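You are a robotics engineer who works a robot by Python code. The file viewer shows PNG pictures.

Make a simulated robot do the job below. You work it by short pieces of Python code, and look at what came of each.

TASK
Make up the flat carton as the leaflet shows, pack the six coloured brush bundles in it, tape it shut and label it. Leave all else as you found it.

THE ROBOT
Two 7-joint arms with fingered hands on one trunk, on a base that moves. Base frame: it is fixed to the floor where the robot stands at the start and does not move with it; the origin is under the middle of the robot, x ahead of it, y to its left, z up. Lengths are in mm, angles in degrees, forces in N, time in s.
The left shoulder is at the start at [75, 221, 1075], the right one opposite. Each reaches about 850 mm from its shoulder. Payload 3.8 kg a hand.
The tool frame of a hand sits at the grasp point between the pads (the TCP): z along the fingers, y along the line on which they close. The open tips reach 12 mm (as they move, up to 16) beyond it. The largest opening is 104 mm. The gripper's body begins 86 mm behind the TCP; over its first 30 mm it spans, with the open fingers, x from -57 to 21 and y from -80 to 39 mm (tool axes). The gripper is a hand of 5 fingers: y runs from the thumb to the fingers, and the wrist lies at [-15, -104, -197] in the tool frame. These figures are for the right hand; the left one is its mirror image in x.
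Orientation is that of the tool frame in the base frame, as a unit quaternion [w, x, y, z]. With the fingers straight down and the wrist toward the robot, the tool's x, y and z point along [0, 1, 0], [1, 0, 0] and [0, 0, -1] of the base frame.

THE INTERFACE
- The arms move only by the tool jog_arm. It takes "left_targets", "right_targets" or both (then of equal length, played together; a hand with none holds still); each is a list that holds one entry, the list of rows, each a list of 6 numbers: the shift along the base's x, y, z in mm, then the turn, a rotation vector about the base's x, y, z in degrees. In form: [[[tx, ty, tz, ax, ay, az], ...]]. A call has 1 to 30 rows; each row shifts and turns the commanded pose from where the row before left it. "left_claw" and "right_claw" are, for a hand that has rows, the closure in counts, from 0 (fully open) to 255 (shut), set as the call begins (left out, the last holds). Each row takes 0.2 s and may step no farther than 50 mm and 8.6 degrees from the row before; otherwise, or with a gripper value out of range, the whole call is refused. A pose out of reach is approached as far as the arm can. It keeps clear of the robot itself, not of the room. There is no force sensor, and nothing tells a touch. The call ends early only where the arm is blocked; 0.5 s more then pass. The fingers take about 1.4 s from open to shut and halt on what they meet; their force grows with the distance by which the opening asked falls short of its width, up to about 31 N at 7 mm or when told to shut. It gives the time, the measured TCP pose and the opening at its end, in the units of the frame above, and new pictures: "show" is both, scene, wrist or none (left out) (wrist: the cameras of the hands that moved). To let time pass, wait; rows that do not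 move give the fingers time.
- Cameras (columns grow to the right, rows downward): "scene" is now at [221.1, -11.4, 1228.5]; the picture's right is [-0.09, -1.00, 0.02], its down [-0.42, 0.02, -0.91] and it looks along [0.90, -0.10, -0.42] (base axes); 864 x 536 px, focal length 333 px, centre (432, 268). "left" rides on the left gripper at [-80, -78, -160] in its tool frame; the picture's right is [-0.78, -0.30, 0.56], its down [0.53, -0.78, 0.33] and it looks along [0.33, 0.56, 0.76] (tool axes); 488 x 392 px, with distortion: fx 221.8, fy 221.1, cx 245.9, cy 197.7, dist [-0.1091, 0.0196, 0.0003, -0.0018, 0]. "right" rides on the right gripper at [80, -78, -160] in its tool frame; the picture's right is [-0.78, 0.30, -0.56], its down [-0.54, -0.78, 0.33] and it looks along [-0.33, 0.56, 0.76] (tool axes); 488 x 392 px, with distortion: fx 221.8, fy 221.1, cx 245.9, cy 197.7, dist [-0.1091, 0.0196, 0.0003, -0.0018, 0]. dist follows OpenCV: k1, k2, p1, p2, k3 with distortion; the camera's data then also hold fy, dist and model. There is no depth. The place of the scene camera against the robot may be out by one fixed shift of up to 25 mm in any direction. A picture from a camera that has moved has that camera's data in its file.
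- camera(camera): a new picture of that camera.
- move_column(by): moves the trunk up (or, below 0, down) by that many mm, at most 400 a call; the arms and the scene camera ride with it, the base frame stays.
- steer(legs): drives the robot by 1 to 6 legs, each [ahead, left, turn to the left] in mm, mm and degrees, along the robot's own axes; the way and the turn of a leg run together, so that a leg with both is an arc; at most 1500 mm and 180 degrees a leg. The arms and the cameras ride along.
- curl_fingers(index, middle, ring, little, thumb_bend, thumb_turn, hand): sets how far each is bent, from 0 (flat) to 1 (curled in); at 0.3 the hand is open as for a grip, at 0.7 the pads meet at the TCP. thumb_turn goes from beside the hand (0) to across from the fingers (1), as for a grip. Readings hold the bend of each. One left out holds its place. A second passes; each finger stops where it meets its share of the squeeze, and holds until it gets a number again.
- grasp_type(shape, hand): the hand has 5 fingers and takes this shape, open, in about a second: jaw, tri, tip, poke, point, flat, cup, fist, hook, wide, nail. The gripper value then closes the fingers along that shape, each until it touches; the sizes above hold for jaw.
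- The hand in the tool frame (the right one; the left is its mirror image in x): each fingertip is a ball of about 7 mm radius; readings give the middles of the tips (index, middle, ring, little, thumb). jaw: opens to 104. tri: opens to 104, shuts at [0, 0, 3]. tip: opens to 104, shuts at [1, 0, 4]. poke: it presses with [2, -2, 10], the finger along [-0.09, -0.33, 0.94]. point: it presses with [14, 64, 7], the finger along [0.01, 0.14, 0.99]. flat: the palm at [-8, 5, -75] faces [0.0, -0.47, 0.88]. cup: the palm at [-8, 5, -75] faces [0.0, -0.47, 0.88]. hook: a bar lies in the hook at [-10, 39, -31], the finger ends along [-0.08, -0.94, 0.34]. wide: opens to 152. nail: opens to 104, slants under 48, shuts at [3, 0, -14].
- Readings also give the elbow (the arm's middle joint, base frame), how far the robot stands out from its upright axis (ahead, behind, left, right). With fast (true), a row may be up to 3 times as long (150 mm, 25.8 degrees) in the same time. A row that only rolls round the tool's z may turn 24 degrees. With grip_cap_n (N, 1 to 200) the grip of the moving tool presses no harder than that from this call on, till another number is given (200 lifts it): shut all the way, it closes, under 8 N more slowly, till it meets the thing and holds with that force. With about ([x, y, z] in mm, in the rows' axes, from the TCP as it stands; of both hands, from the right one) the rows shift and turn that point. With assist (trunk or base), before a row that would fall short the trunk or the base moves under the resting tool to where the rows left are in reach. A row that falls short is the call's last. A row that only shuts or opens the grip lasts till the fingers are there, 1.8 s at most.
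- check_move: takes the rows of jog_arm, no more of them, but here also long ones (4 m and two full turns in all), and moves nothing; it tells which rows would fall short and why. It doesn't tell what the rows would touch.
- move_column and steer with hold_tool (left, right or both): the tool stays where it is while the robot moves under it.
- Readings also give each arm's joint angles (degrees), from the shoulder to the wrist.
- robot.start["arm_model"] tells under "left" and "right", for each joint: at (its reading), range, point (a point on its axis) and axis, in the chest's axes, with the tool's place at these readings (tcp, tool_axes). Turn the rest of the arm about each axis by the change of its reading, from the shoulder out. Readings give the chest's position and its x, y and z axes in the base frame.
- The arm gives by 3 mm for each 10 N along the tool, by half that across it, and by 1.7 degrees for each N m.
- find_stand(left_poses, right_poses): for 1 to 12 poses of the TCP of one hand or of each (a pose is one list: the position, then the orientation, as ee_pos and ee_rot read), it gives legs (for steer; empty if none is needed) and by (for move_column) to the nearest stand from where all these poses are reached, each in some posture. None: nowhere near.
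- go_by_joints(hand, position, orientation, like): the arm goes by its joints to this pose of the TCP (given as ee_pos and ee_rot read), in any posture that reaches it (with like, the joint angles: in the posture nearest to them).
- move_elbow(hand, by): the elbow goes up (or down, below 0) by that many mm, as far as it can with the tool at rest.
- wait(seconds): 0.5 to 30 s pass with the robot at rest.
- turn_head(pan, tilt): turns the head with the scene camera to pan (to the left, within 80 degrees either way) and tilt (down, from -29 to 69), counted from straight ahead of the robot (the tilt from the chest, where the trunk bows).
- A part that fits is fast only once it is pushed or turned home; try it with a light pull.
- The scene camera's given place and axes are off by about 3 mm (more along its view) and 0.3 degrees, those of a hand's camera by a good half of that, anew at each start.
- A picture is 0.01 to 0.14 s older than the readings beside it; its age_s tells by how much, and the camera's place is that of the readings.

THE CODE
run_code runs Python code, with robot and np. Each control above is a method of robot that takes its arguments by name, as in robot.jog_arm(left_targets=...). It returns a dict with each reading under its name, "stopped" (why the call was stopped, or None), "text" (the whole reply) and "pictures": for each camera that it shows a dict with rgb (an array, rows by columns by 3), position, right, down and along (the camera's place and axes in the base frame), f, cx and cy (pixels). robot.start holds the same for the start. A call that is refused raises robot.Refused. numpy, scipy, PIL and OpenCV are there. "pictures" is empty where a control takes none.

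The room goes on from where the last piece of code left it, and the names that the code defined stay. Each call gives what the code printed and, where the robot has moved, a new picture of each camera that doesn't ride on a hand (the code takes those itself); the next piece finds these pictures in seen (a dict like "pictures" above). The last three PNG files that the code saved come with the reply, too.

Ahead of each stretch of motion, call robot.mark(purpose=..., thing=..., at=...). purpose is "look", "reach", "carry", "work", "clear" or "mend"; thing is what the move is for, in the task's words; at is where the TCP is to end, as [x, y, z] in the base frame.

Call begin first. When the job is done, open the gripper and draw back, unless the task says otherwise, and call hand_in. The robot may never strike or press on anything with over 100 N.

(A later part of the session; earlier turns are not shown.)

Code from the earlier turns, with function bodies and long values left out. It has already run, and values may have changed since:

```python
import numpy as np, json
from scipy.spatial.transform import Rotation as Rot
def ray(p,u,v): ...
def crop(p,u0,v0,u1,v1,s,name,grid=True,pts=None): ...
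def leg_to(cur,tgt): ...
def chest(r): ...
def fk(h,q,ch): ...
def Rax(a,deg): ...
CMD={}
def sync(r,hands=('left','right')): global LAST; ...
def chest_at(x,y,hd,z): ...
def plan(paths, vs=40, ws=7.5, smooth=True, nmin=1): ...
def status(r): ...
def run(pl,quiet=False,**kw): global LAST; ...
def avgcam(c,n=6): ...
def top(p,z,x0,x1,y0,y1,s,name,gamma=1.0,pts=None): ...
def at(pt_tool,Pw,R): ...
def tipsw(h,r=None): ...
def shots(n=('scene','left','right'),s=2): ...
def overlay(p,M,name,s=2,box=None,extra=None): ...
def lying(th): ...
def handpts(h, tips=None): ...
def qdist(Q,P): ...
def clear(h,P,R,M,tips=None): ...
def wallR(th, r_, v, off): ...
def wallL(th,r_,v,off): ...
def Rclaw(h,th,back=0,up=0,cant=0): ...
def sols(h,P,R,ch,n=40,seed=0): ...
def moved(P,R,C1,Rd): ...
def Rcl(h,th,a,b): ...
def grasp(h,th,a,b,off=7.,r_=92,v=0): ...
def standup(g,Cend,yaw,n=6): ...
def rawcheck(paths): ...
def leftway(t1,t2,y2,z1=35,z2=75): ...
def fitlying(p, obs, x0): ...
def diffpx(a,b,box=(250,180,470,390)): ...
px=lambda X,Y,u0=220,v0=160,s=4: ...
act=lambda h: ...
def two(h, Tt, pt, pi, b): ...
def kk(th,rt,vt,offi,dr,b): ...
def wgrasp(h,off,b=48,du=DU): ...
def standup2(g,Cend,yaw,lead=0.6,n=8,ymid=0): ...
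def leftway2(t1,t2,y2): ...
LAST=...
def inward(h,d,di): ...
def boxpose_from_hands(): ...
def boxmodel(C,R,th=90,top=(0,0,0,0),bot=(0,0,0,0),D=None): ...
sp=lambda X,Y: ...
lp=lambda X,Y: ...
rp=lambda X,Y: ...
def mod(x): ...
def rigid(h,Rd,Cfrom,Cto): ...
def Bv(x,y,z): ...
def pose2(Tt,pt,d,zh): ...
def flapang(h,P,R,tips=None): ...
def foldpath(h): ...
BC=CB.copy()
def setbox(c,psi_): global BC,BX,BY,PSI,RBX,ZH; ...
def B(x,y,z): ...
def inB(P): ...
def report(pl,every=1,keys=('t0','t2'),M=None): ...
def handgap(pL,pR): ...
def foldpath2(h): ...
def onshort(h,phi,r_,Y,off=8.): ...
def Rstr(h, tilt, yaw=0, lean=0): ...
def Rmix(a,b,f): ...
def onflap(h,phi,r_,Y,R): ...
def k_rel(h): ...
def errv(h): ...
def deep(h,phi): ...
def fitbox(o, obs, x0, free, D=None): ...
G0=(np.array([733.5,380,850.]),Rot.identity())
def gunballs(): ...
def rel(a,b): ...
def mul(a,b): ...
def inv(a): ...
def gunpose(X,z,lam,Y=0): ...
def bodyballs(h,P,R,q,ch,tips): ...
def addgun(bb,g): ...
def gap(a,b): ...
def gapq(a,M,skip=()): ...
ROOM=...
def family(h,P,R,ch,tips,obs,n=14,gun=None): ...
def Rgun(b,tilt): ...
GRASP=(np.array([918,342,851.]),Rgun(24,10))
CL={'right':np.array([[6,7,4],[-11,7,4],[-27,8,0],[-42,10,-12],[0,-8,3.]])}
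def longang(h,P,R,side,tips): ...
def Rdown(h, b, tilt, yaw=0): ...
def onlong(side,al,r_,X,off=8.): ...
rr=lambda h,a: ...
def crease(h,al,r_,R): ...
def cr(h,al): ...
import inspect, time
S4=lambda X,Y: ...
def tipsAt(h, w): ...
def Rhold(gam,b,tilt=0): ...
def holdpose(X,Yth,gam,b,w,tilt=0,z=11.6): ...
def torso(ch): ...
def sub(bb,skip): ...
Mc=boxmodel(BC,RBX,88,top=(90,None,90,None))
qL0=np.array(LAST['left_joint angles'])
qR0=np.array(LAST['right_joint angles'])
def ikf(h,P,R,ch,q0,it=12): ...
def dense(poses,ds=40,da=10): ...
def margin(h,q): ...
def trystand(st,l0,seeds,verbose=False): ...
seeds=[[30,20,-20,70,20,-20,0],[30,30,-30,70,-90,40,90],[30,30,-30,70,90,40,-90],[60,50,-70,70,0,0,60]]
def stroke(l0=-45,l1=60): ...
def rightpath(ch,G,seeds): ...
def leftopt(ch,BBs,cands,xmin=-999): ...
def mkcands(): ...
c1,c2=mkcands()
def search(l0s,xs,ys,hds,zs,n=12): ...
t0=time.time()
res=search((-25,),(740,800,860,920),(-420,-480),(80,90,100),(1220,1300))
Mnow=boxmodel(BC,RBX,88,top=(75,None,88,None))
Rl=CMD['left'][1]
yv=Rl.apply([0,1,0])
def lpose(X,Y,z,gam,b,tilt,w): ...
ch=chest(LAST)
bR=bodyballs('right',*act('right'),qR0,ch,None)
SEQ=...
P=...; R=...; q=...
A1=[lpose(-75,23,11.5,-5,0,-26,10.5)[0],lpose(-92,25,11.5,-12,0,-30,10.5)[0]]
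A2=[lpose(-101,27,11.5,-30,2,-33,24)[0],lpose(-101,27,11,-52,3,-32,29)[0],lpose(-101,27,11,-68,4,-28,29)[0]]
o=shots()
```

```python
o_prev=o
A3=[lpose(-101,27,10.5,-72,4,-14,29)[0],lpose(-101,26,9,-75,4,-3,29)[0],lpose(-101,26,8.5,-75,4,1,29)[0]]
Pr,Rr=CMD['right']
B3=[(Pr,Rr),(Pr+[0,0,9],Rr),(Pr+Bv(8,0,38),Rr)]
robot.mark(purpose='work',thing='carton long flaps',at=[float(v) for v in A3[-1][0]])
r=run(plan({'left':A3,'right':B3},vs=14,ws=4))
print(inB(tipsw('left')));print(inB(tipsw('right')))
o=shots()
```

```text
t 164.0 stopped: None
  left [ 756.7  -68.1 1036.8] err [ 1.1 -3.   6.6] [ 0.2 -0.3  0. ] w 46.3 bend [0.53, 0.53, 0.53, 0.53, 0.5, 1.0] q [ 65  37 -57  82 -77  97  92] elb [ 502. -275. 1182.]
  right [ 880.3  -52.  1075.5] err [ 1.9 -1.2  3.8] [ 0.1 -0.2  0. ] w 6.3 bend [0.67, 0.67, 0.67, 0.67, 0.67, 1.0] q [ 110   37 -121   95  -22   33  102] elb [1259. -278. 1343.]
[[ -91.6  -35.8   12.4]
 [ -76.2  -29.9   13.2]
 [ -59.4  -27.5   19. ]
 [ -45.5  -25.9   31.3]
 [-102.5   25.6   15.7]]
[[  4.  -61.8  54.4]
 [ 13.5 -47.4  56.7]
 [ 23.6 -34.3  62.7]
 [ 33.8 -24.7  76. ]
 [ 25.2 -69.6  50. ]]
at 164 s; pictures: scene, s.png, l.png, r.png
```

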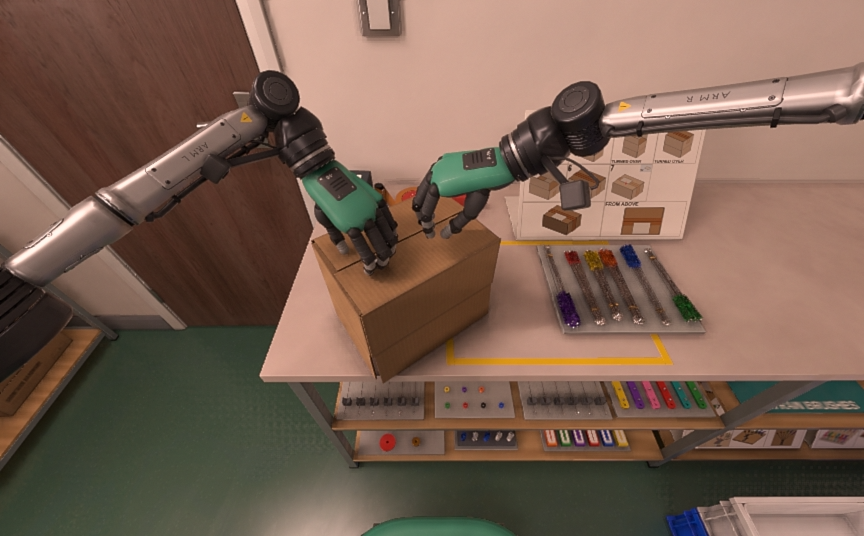

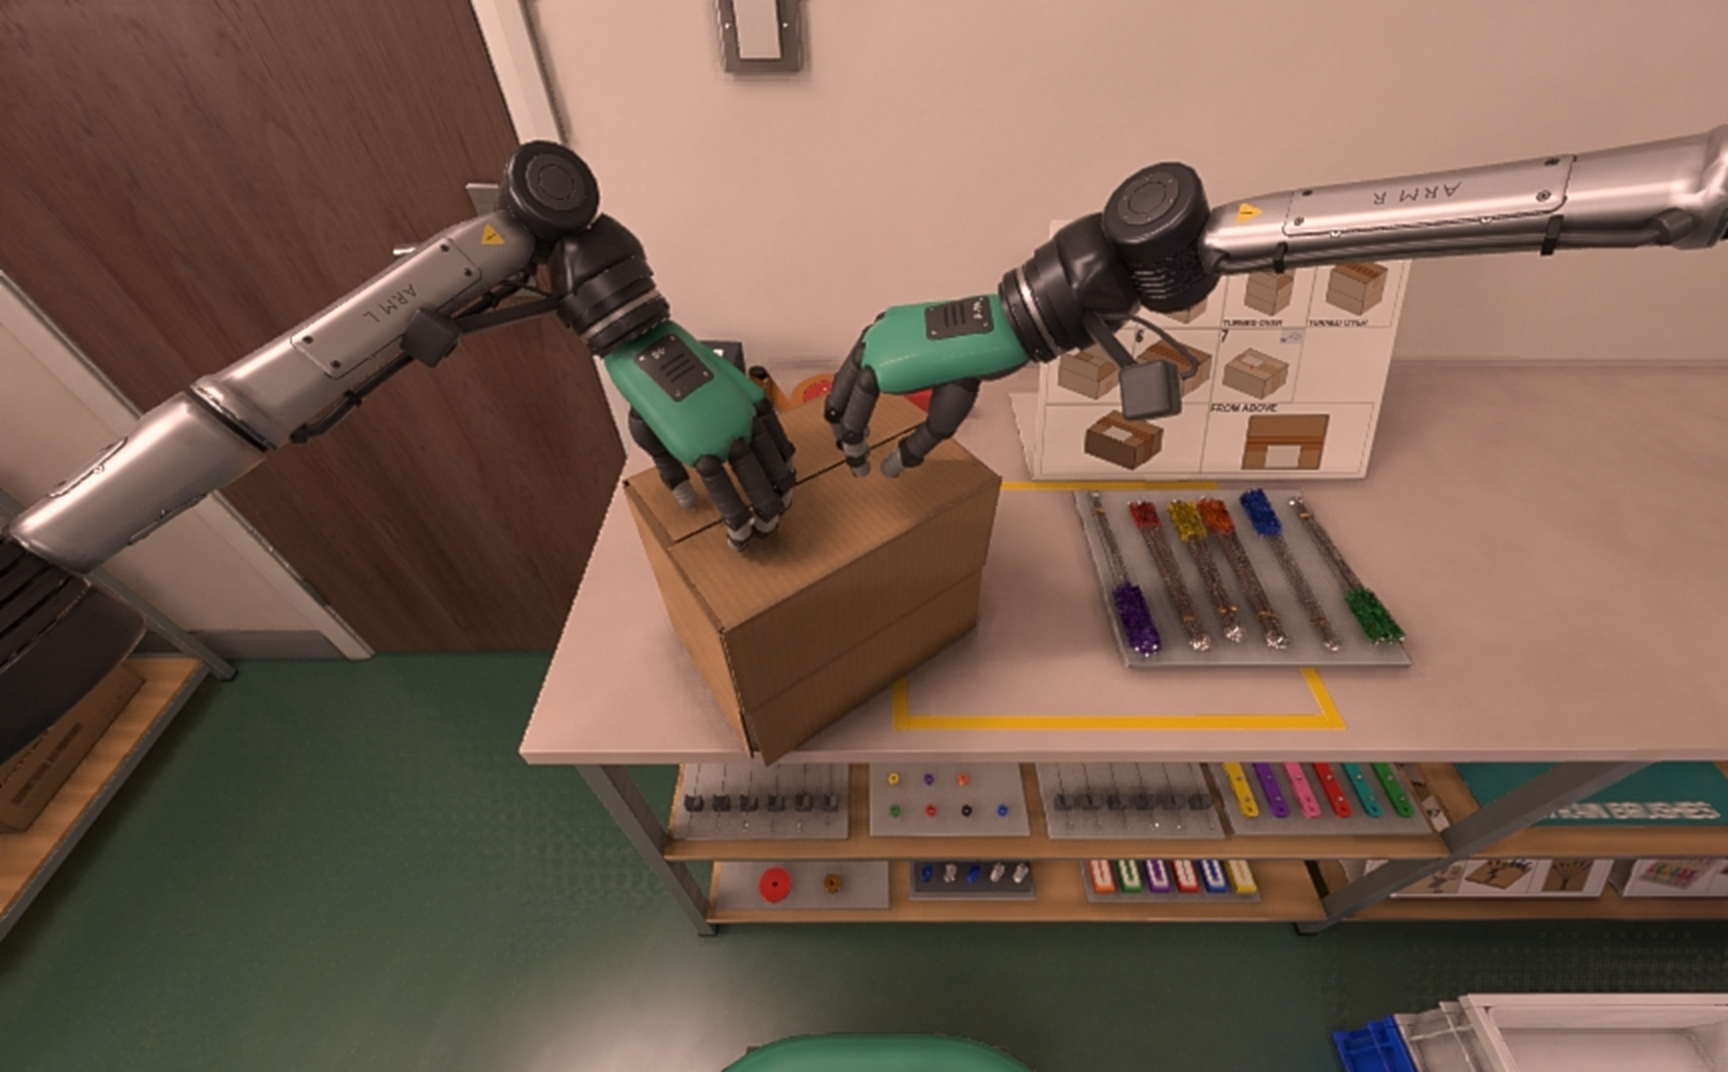

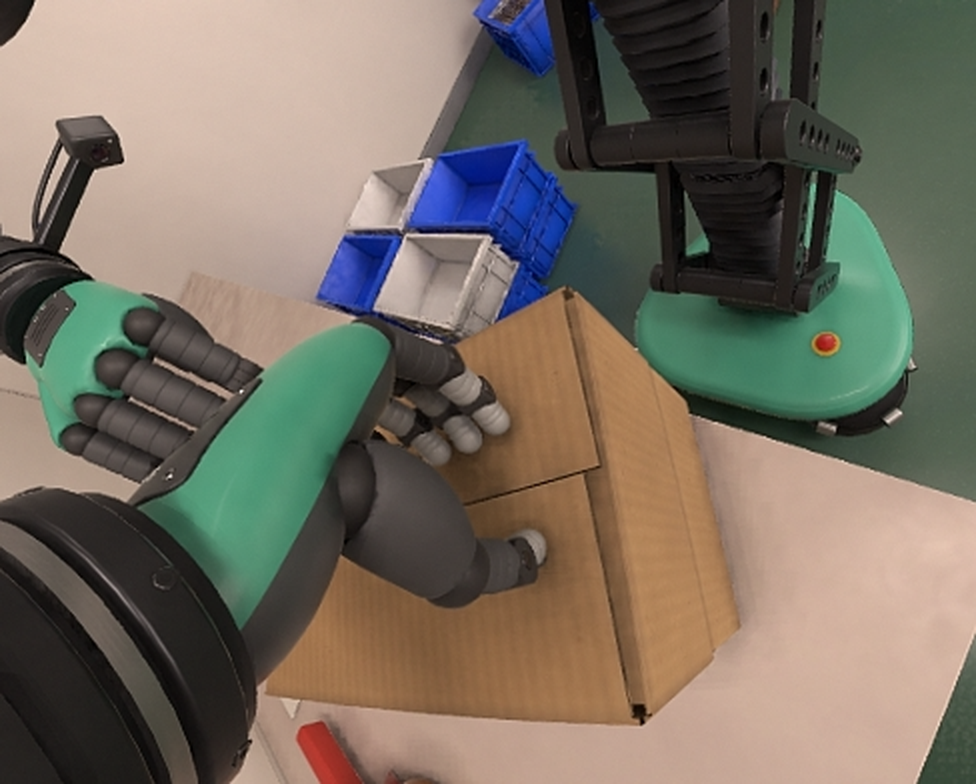

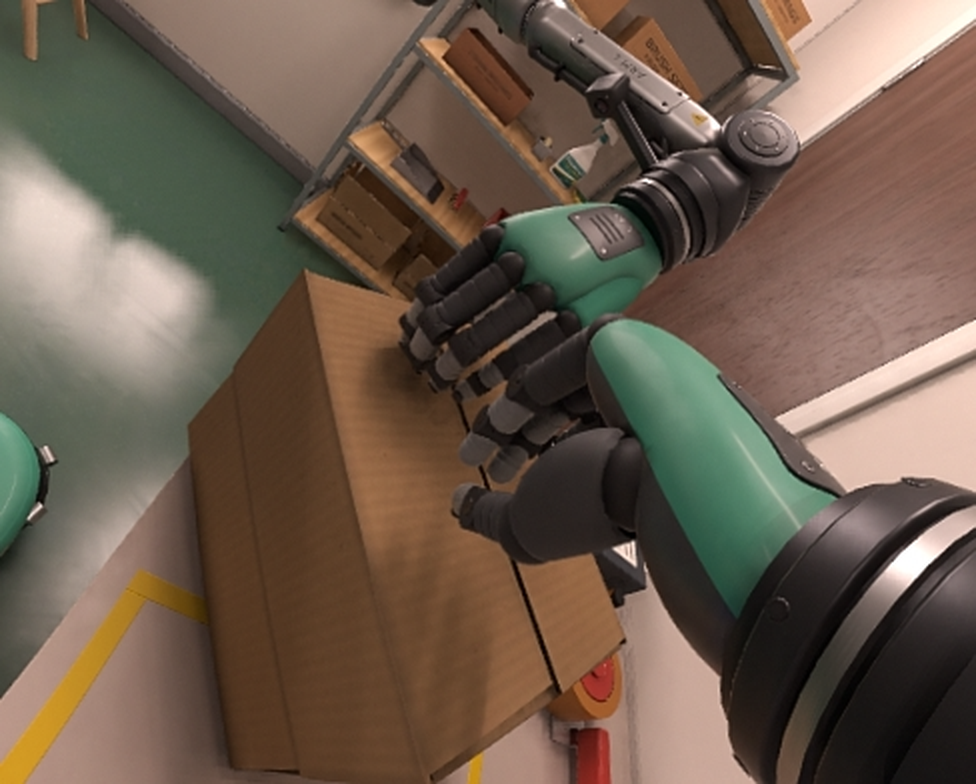

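```python
PRE1=(np.array([935,150,1095.]),GRASP[1])
Pr,Rr=CMD['right']
path1=[(Pr+[25,25,22],Rmix(Rr,GRASP[1],.15)),(np.array([930,70,1100.]),Rmix(Rr,GRASP[1],.62)),PRE1]
print(rawcheck({'right':path1}))
pl=plan({'right':path1},vs=35,ws=7.5);ch=chest(LAST);q=np.array(LAST['right_joint angles'])
bL=bodyballs('left',*act('left'),LAST['left_joint angles'],ch,None)
for i,(P,R) in enumerate(pl['right']):
    q,e=ikf('right',P,R,ch,q,30);bb=bodyballs('right',P,R,q,ch,tipsAt('right',39))
    if i%2==0 or i==len(pl['right'])-1: print(i,q.round(),round(e,1),gap(bb,bL),gapq(bb,{**Mc,**ROOM}))
# fetch stand
qL=np.array(LAST['left_joint angles'])
for t in np.linspace(0,1,6)[1:]:
    c_=chest_at(875-7*t,-529+117*t,88.4+1.6*t,1281);qL,e=ikf('left',*CMD['left'],c_,qL,30)
print(qL.round(),e)
for t in np.linspace(0,1,6)[1:]:
    c_=chest_at(868,-412,90,1281-110*t);qL,e=ikf('left',*CMD['left'],c_,qL,30)
print(qL.round(),e,fk('left',qL,c_)[2][3])
bL2=bodyballs('left',*act('left'),qL,c_,None)
for P,R in dense([(np.array([925,267,985.]),GRASP[1]),(np.array([930,330,900.]),GRASP[1]),GRASP],30):
    q,e=ikf('right',P,R,c_,q,40);bb=bodyballs('right',P,R,q,c_,tipsAt('right',39))
    gb=addgun((np.zeros((0,3)),np.zeros(0),[]),G0)
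    print(P.round(),q.round(),round(e,1),gap(bb,bL2),gapq(bb,{**Mc,**ROOM}),gap(bb,sub(gb,['handle'])))
```

```text
right hand would fall short: row 3 (row 3: joint 3, 7 at its end (1 is at the shoulder); short by 25.0 mm and 11.0 degrees; another posture of the arm reaches the last pose; with assist the robot looks for a place from which the rows are in reach)

0 [ 112.   39. -122.   95.  -21.   31.  107.] 0.0 (35, 'f0', 'f3') (41, 'th', 't0')
2 [ 114.   39. -126.   94.  -18.   25.  116.] 0.0 (73, 'f0', 'f3') (49, 'th', 't0')
4 [ 117.   37. -130.   92.  -15.   18.  126.] 0.0 (113, 'f0', 'f3') (52, 'th', 't0')
6 [ 120.   31. -136.   88.  -10.   11.  137.] 0.0 (151, 'th', 'f3') (54, 'th', 't0')
8 [ 122.   23. -143.   83.   -2.    5.  149.] 0.0 (164, 'th', 'f3') (56, 'th', 't0')
10 [ 118.   20. -143.   75.   -6.    5.  165.] 17.9 (162, 'cam', 'palm') (58, 'th', 't2')
11 [ 116.   18. -143.   71.   -0.    3.  165.] 29.5 (164, 'cam', 'cuff') (59, 'th', 't2')
[ 55.  50. -55. 113. -76.  89. 105.] 0.00108270283134744
[ 70.  50. -46. 119. -64.  98. 119.] 0.004296150424775135 [ 437.  -170.1 1085.7]
[925. 267. 985.] [ 126.   25. -143.   84.   -2.   -3.  165.] 35.5 (199, 'cam', 'palm') (66, 'th', 'w1') (113, 'f1', 'roll')
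[926. 283. 964.] [ 123.   23. -143.   78.   -2.   -2.  165.] 30.1 (211, 'cam', 'f3') (79, 'th', 'w1') (94, 'f1', 'roll')
[928. 298. 942.] [ 119.   20. -143.   72.   -2.   -1.  165.] 25.0 (225, 'cam', 'f3') (71, 'cam', 't2') (75, 'th', 'roll')
[929. 314. 921.] [ 115.   17. -143.   66.   -1.    1.  165.] 20.3 (241, 'cam', 'f3') (64, 'cam', 'w1') (56, 'th', 'roll')
[930. 330. 900.] [ 110.   14. -143.   58.   -1.    3.  165.] 15.9 (252, 'fore', 'f3') (60, 'palm', 'leaf') (42, 'th', 'roll')
[924. 336. 876.] [ 106.   11. -143.   52.   -1.    4.  165.] 12.8 (240, 'fore', 'f3') (57, 'cuff', 'leaf') (28, 'th', 'roll')
[918. 342. 851.] [ 101.    8. -143.   45.   -1.    5.  165.] 9.9 (227, 'fore', 'f3') (52, 'f1', 'wall') (17, 'th', 'plate')
at 164 s; pictures: scene
```

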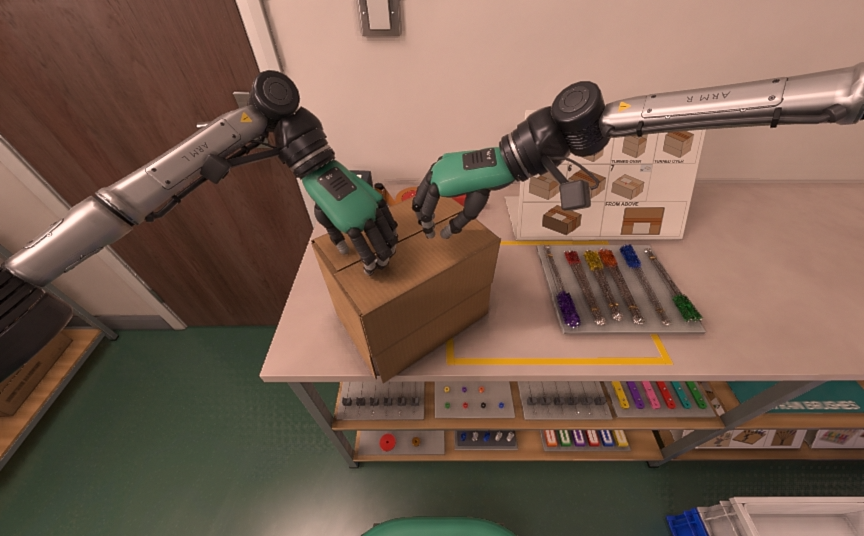

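```python
def viapath(f,pitch,z=1110):
    Rm=Rmix(Rr,GRASP[1],f)*Rax([1,0,0],pitch)
    return [(Pr+[25,20,22],Rmix(Rr,Rm,.3)),(np.array([930,50,z]),Rm),PRE1]
for f in(.4,.6,.8):
    for pitch in(15,30,45):
        p_=viapath(f,pitch);print(f,pitch,np.round(p_[1][1].apply([0,.57,.82]),2),rawcheck({'right':p_})[:110])
for s_ in sols('right',*PRE1,chest(LAST),14): print(s_.round())
```

```text
0.4 15 [-0.6  0.3 -0.8] right hand would fall short: row 3 (row 3: joint 3, 7 at its end (1 is at the shoulder); short by 20.0 mm and 
0.4 30 [-0.4  0.1 -0.9] right hand would fall short: row 3 (row 3: joint 3, 7 at its end (1 is at the shoulder); short by 29.0 mm and 
0.4 45 [-0.2  0.  -1. ] right hand would fall short: row 3 (row 3: joint 3, 7 at its end (1 is at the shoulder); short by 33.0 mm and 
0.6 15 [-0.5  0.4 -0.8] right hand would fall short: row 3 (row 3: joint 3, 7 at its end (1 is at the shoulder); short by 39.0 mm and 
0.6 30 [-0.4  0.2 -0.9] right hand would fall short: row 3 (row 3: joint 3, 7 at its end (1 is at the shoulder); short by 40.0 mm and 
0.6 45 [-0.3 -0.  -1. ] right hand would fall short: row 3 (row 3: joint 3, 7 at its end (1 is at the shoulder); short by 47.0 mm and 
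0.8 15 [-0.5  0.4 -0.8] right hand would fall short: row 3 (row 3: joint 3, 7 at its end (1 is at the shoulder); short by 99.0 mm and 
0.8 30 [-0.4  0.2 -0.9] right hand would fall short: row 3 (row 3: joint 3, 7 at its end (1 is at the shoulder); short by 89.0 mm and 
0.8 45 [-0.3 -0.  -0.9] right hand would fall short: row 3 (row 3: joint 3, 7 at its end (1 is at the shoulder); short by 82.0 mm and 
[  50.   -6.   -6.   71.   14.  -70.   15. 1067. -279. 1108.]
[  50.   -8.   -4.   71.   13.  -70.   13. 1060. -280. 1109.]
[  50.  -11.   -0.   71.   10.  -71.   11. 1048. -281. 1110.]
[  51.   -1.  -13.   72. -160.   69. -160. 1090. -276. 1110.]
[  50.  -18.    9.   71.    2.  -71.    4. 1018. -285. 1116.]
[  54.    7.  -24.   71.   28.  -65.   27. 1127. -271. 1121.]
[  51.  -21.   13.   71.   -1.  -71.    1. 1005. -286. 1122.]
[  55.    9.  -27.   72. -149.   64. -150. 1137. -269. 1125.]
[  56.   12.  -31.   71.   34.  -63.   32. 1148. -267. 1132.]
[  64.   20.  -48.   72. -136.   57. -139. 1185. -261. 1163.]
[  80.   28.  -76.   72. -120.   45. -127. 1217. -253. 1229.]
at 164 s; pictures: scene
```

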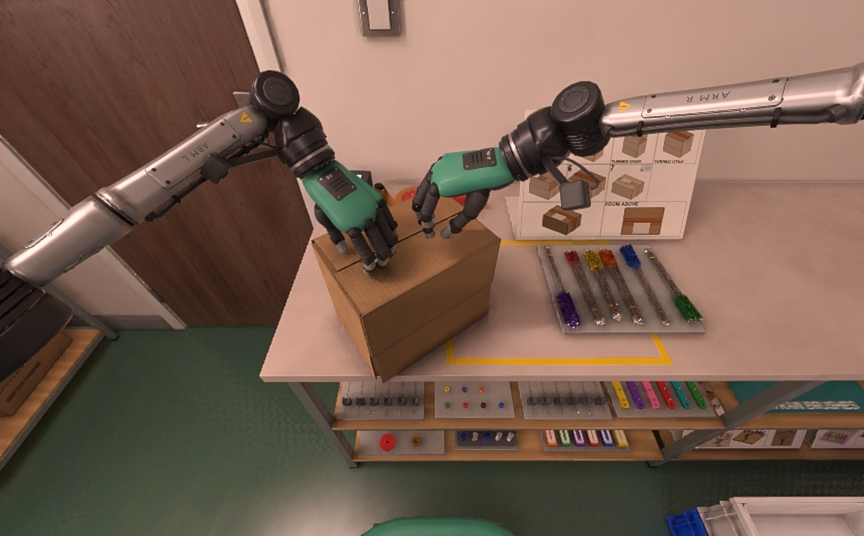

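```python
qa=np.array(LAST['right_joint angles'])
qb,e=ikf('right',*PRE1,ch,[84,29,-84,72,62,-42,55],30);print(qb.round(),e)
for t in np.linspace(0,1,9):
    q=qa+(qb-qa)*t;P,Rm,_,_=fk('right',q,ch);R=Rot.from_matrix(Rm);bb=bodyballs('right',P,R,q,ch,CL['right'])
    print(round(t,2),P.round(),gap(bb,bL),gapq(bb,{**Mc,**ROOM}))
```

```text
[ 84.  29. -83.  72.  63. -42.  55.] 0.11375624644669752
0.0 [ 880.  -51. 1074.] (26, 'f1', 'f3') (37, 'th', 't0')
0.12 [ 849.   -8. 1112.] (31, 'f0', 'f3') (73, 'th', 't0')
0.25 [ 837.   38. 1146.] (64, 'f0', 'palm') (106, 'th', 't2')
0.38 [ 841.   82. 1170.] (107, 'f0', 'cuff') (129, 'th', 't2')
0.5 [ 857.  121. 1181.] (133, 'cam', 'palm') (140, 'th', 't2')
0.62 [ 881.  150. 1175.] (137, 'cam', 'palm') (135, 'th', 't2')
0.75 [ 905.  165. 1156.] (144, 'cam', 'cuff') (119, 'th', 't2')
0.88 [ 924.  165. 1127.] (154, 'cam', 'cuff') (98, 'th', 't2')
1.0 [ 935.  150. 1095.] (164, 'cam', 'cuff') (70, 'th', 't2')
at 164 s; pictures: none, as the robot has not moved
```

```python
def R2q(R): x,y,z,w=R.as_quat();return [float(w),float(x),float(y),float(z)]
def pose_now(r=None): return (r or LAST)['robot x, y, heading']
robot.mark(purpose='reach',thing='tape gun',at=[918,342,851])
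r=robot.go_by_joints(hand='right',position=[float(v) for v in PRE1[0]],orientation=R2q(PRE1[1]),like=[float(v) for v in qb])
LAST=r;CMD['right']=PRE1;status(r);print(r['chest position'])
Lhold=act('left')
if not r['stopped']:
    r=robot.steer(legs=[leg_to(pose_now(),(868,-414,90))],hold_tool='left');LAST=r
    print(r['text'][:300]);sync(r,['right']);status(r);print(pose_now(),r['chest position'],act('left')[0]-Lhold[0])
o=shots()
```

```text
t 166.3 stopped: None
  left [ 757.3  -66.6 1033.5] err [ 1.7 -1.5  3.3] [ 0.3 -0.2 -0.2] w 42.1 bend [0.56, 0.53, 0.53, 0.53, 0.55, 1.0] q [ 64  37 -57  82 -77  97  92] elb [ 503. -275. 1184.]
  right [ 934.1  148.9 1095.7] err [-0.9 -1.1  0.7] [-0. -0. -0.] w 6.2 bend [0.67, 0.67, 0.67, 0.67, 0.67, 1.0] q [ 84  29 -83  71  64 -41  55] elb [1218. -249. 1249.]
[876.3, -552.9, 1283.1]
time_s: 169.4
left_ee_pos: [758.2, -68.3, 1035.6]
left_ee_rot: [-0.024, 0.907, 0.42, 0.029]
left_gripper_width: 42.1
left_shape: jaw
left_bend: [0.55, 0.53, 0.53, 0.53, 0.55, 1.0]
left_fingertips: [[-5.7, 26.4, 2.7], [10.9, 28.1, 4.4], [28.1, 30.1, -0.1], [42.8, 31.9, -11.4], [-0.2, -26.0, 1.9]]
lef
t 169.4 stopped: None
  left [ 758.2  -68.3 1035.6] err [ 2.6 -3.2  5.4] [ 0.2 -0.  -0.4] w 42.1 bend [0.55, 0.53, 0.53, 0.53, 0.55, 1.0] q [ 56  50 -56 111 -75  90 105] elb [ 439. -220. 1172.]
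  right [ 908.6  266.4 1095.2] err [0. 0. 0.] [0. 0. 0.] w 6.2 bend [0.67, 0.67, 0.67, 0.67, 0.67, 1.0] q [ 84  29 -84  71  63 -41  55] elb [1203. -129. 1252.]
[868.4, -419.8, 90.1] [869.3, -436.3, 1282.5] [ 0.9 -1.7  2.1]
at 169 s; pictures: scene, s.png, l.png, r.png
```

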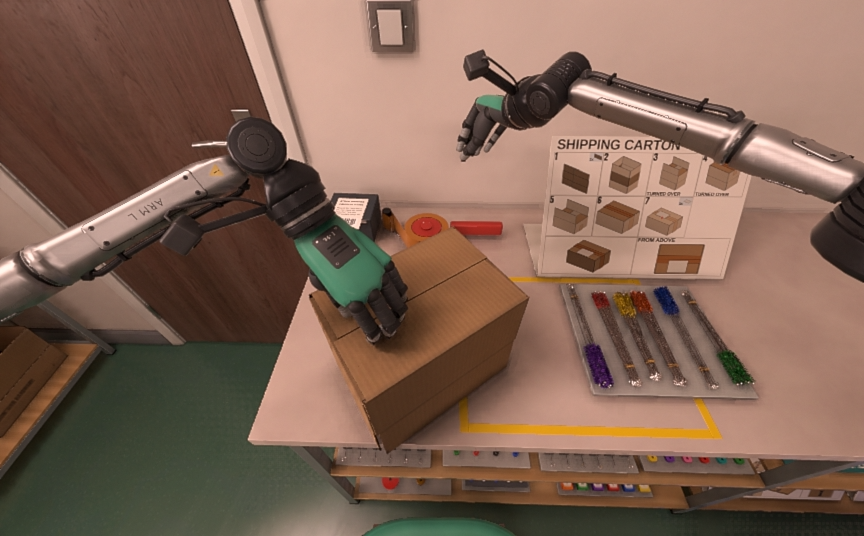

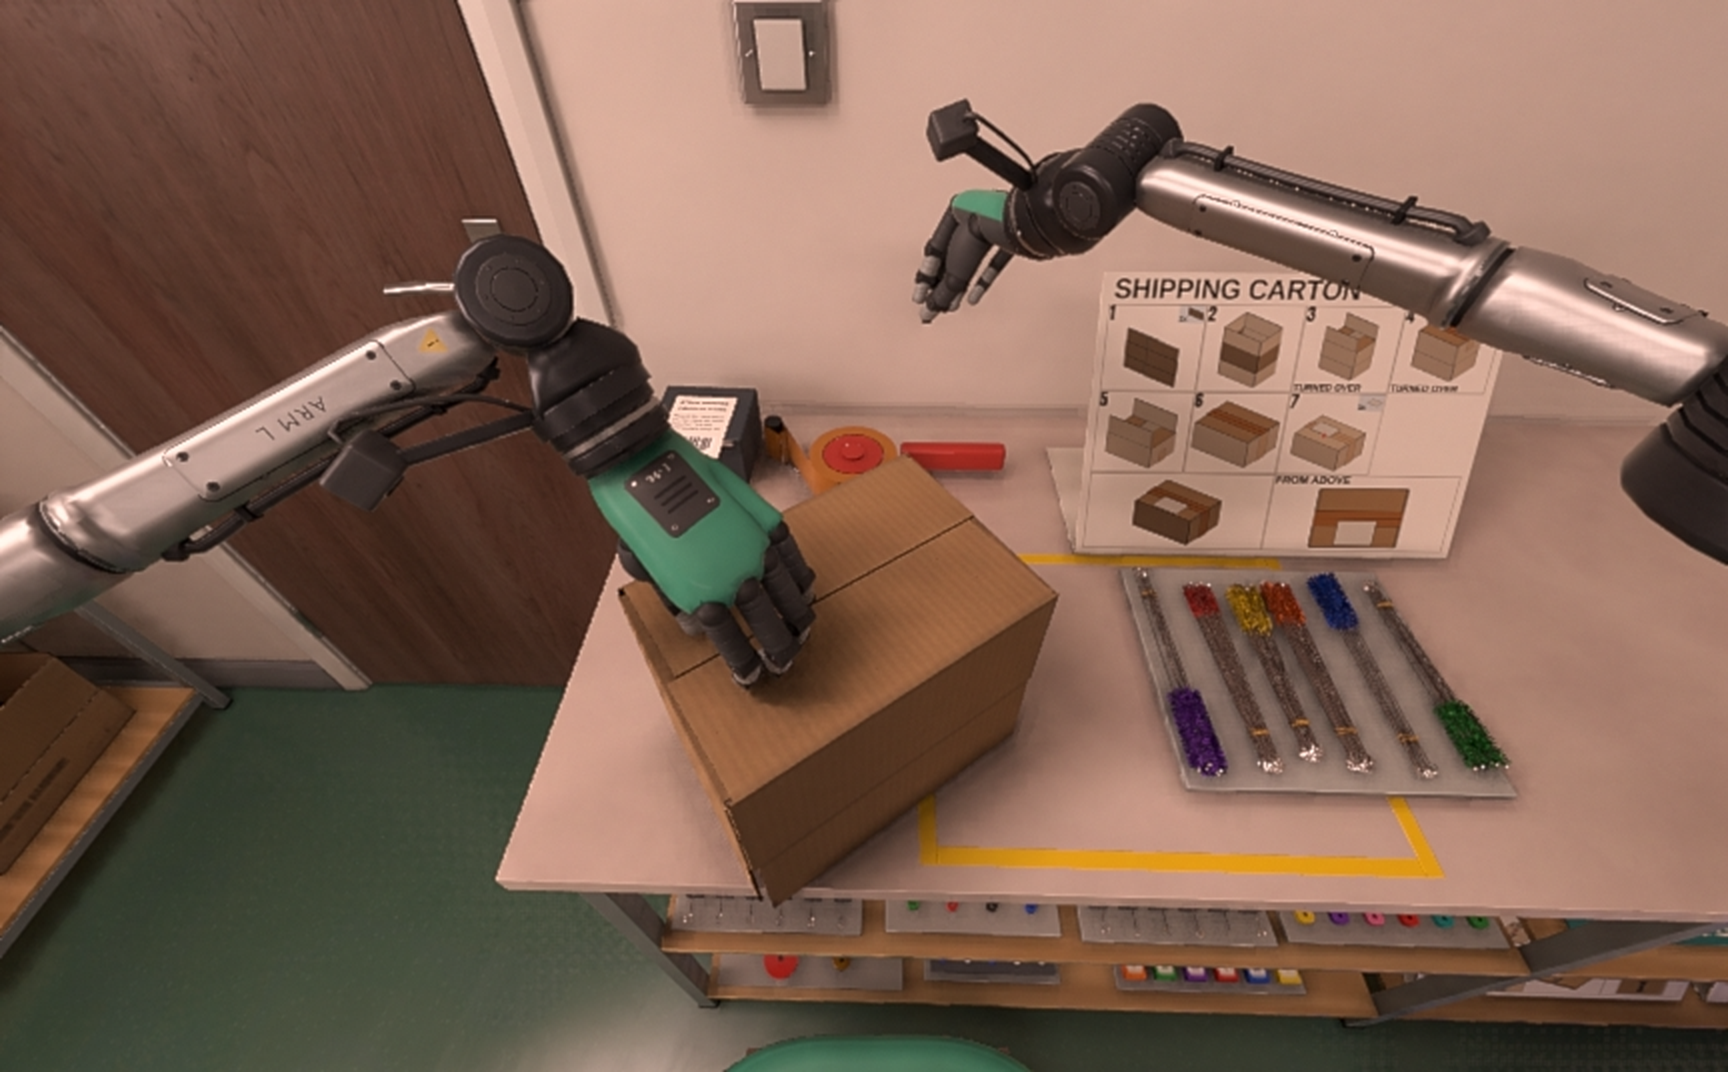

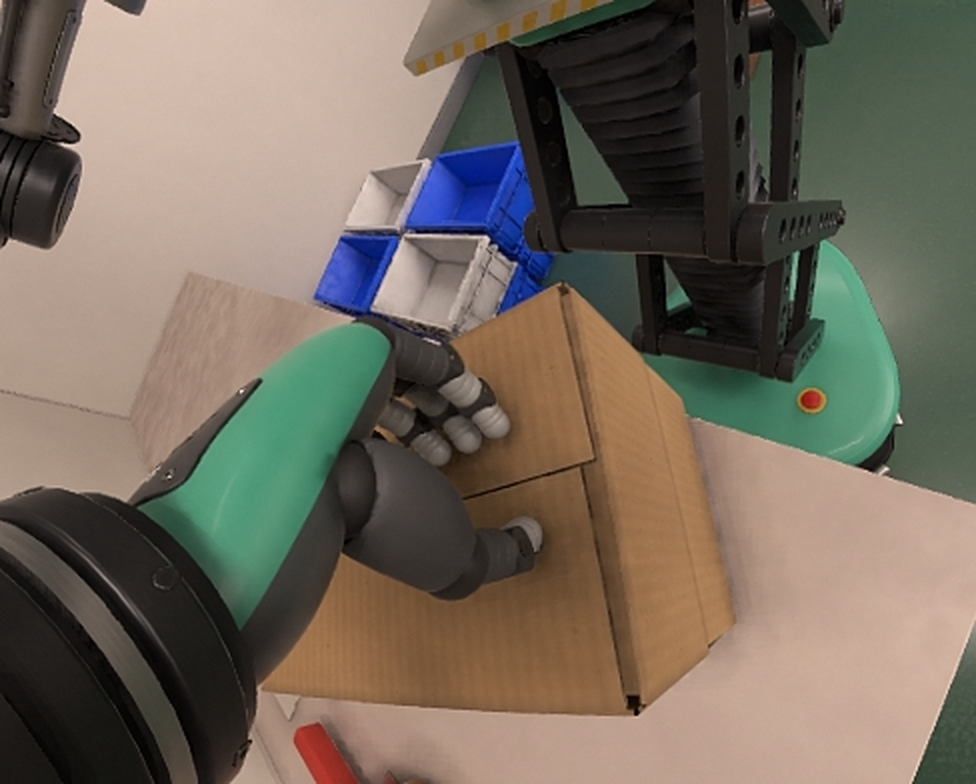

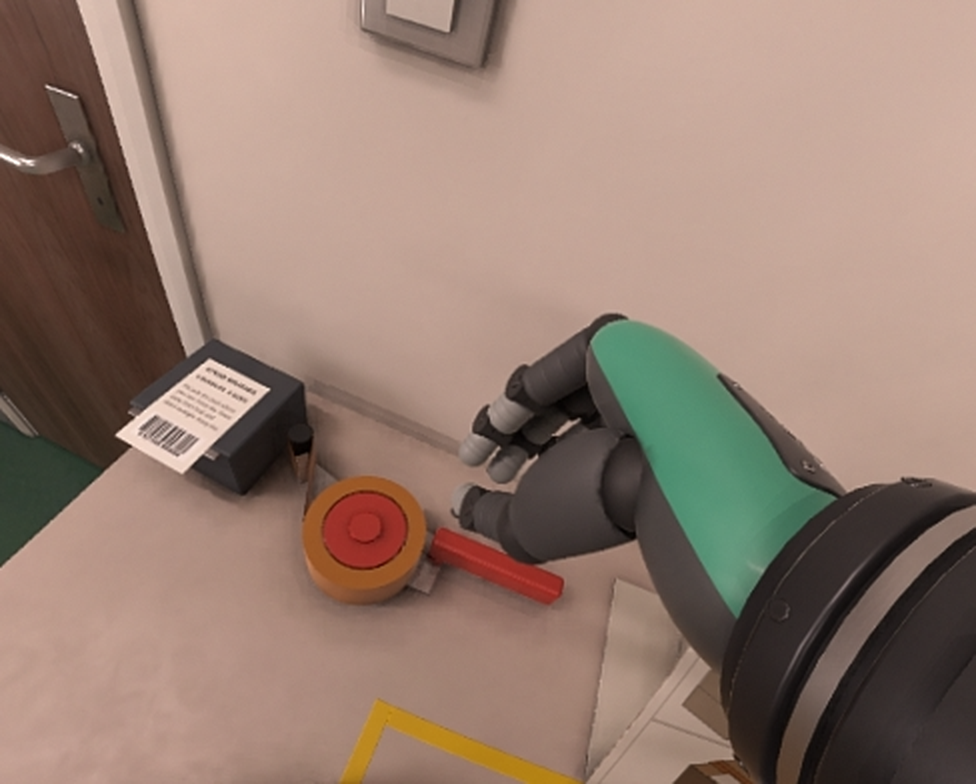

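```python
c_prev=(np.array([875.5,-551.8,1281.2]),np.array([[0.0259, 0.9992, -0.0289], [-0.9997, 0.0259, 0.0005], [0.0012, 0.0289, 0.9996]]).T);c_now=chest(LAST)
def rayin(p,u,v,c): o_,d=ray(p,u,v);return c[1].T@(o_-c[0]),c[1].T@d
rs=[rayin(o_prev['left'],*px(628,139,0,0,2),c_prev),rayin(o['left'],*px(414,77,0,0,2),c_now)]
A=sum(np.eye(3)-np.outer(d,d) for _,d in rs);b=sum((np.eye(3)-np.outer(d,d))@o_ for o_,d in rs);X=np.linalg.solve(A,b);print('plate corner in chest',X)
c2_=chest_at(868,-420,90,1160);print(c2_[0]+c2_[1]@X)
ra=avgcam('right');o['rightavg']=ra;RG1=ra
top(ra,865,690,1050,240,430,4,'t1.png')
crop(ra,130,195,300,315,7,'c1.png')
for z in(1150,1165,1180):
    q,e=ikf('right',*GRASP,chest_at(868.4,-419.8,90.1,z),[85,14,-88,47,68,-28,46],40);print(z,q.round(),e)
```

```text
plate corner in chest [  91.8 -138.9 -244.6]
[1006.9 -350.7  904.1]
1150 [ 85.  18. -87.  47.  70. -28.  44.] 0.0490741565605138
1165 [ 82.  15. -87.  43.  73. -26.  39.] 0.1499989837922072
1180 [ 80.  12. -86.  37.  77. -24.  33.] 0.048201040336683265
at 169 s; pictures: t1.png, c1.png
```

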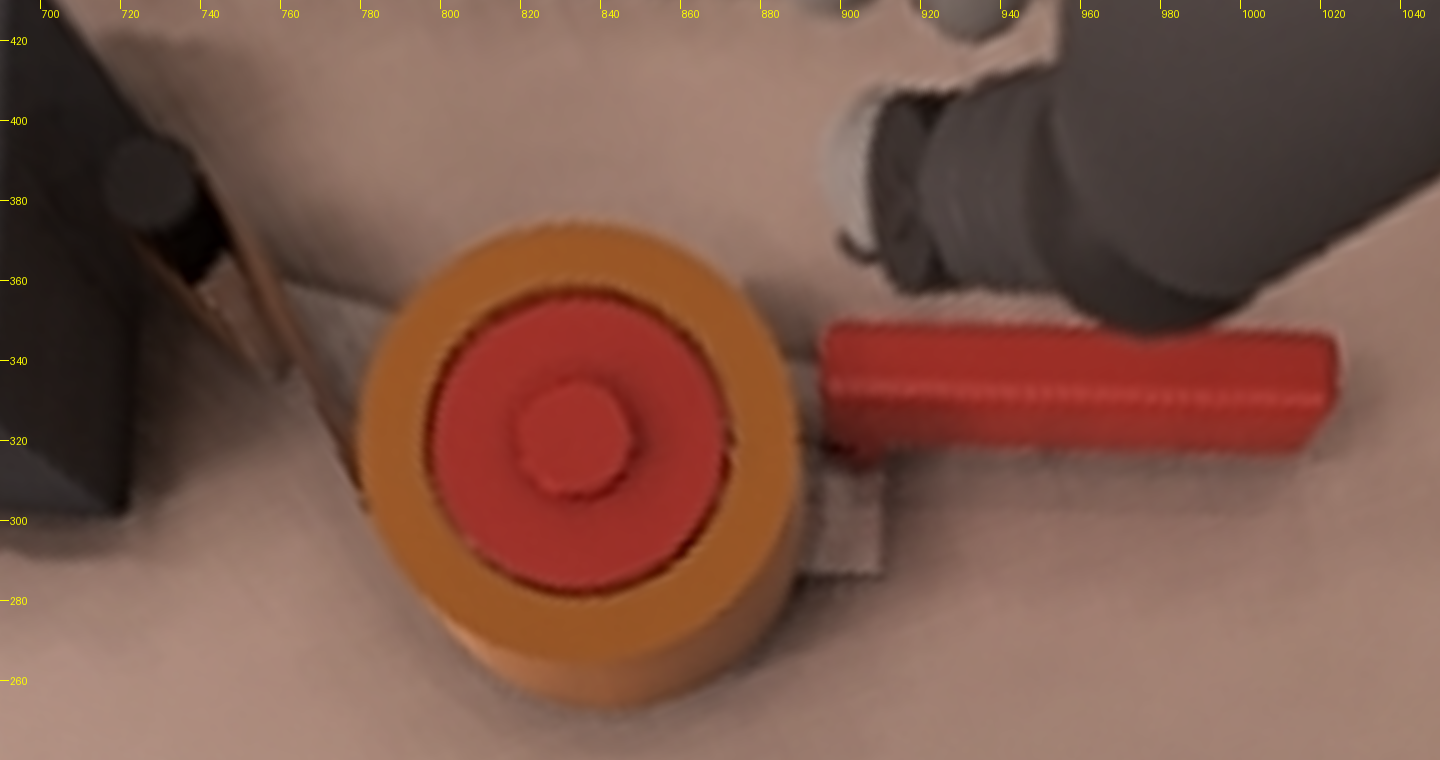

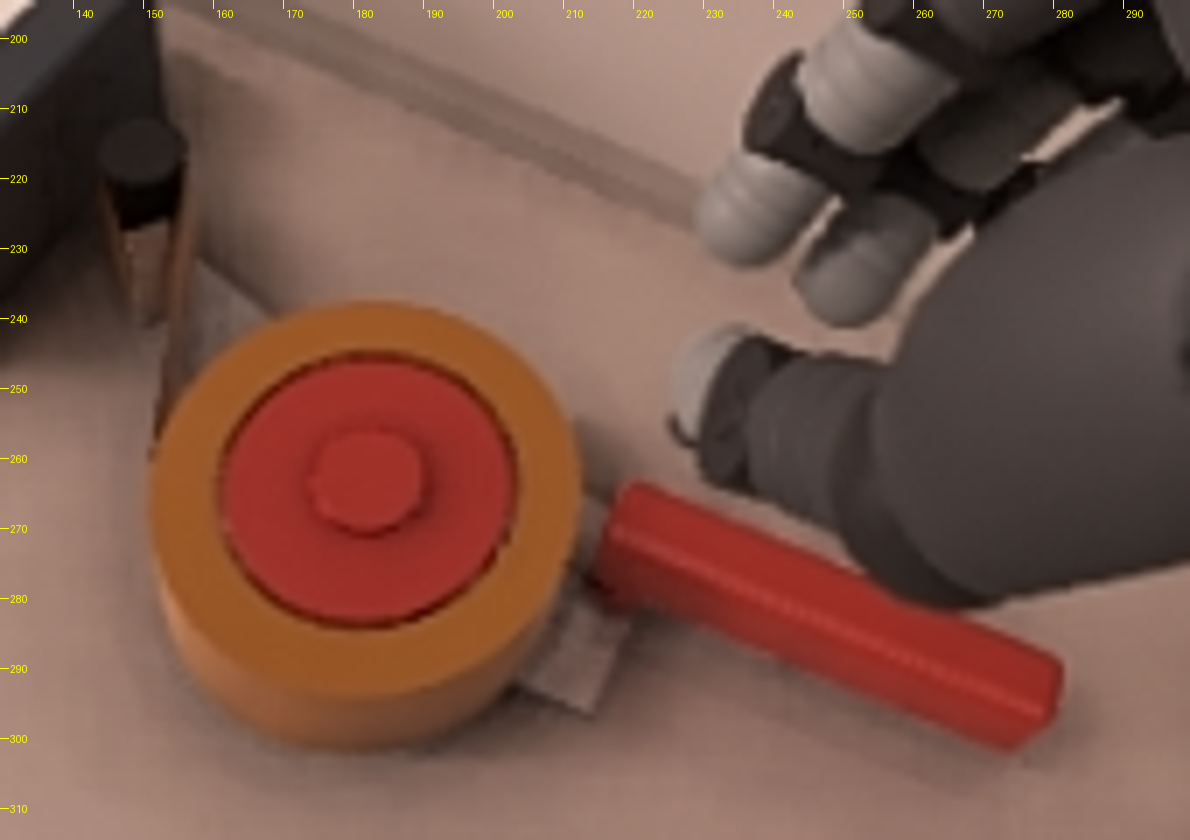

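```python
r=robot.move_column(by=-115,hold_tool='left');LAST=r
sync(r,['right']);status(r);print(pose_now(),r['chest position'],act('left')[0]-Lhold[0]);print(inB(tipsw('left')))
o=shots()
ra=avgcam('right');RG2=ra
top(ra,865,690,1050,240,430,4,'t1.png')
```

```text
t 171.8 stopped: None
  left [ 757.6  -68.4 1038.6] err [ 2.  -3.3  8.4] [ 0.2  0.2 -0.2] w 41.9 bend [0.55, 0.53, 0.53, 0.53, 0.55, 1.0] q [ 71  48 -47 117 -63  99 119] elb [ 442. -173. 1087.]
  right [909.3 264.6 981.7] err [0. 0. 0.] [0. 0. 0.] w 6.2 bend [0.67, 0.67, 0.67, 0.67, 0.67, 1.0] q [ 66  23 -46  80  42 -60  44] elb [1186. -122. 1033.]
[868.3, -419.8, 90.1] [869.8, -409.4, 1166.2] [ 0.3 -1.8  5.1]
[[ -92.4  -33.9   14.5]
 [ -75.7  -30.7   14.8]
 [ -58.9  -28.5   20.4]
 [ -45.   -26.9   32.7]
 [-100.3   19.2   16.7]]
at 172 s; pictures: scene, l.png, r.png, t1.png
```

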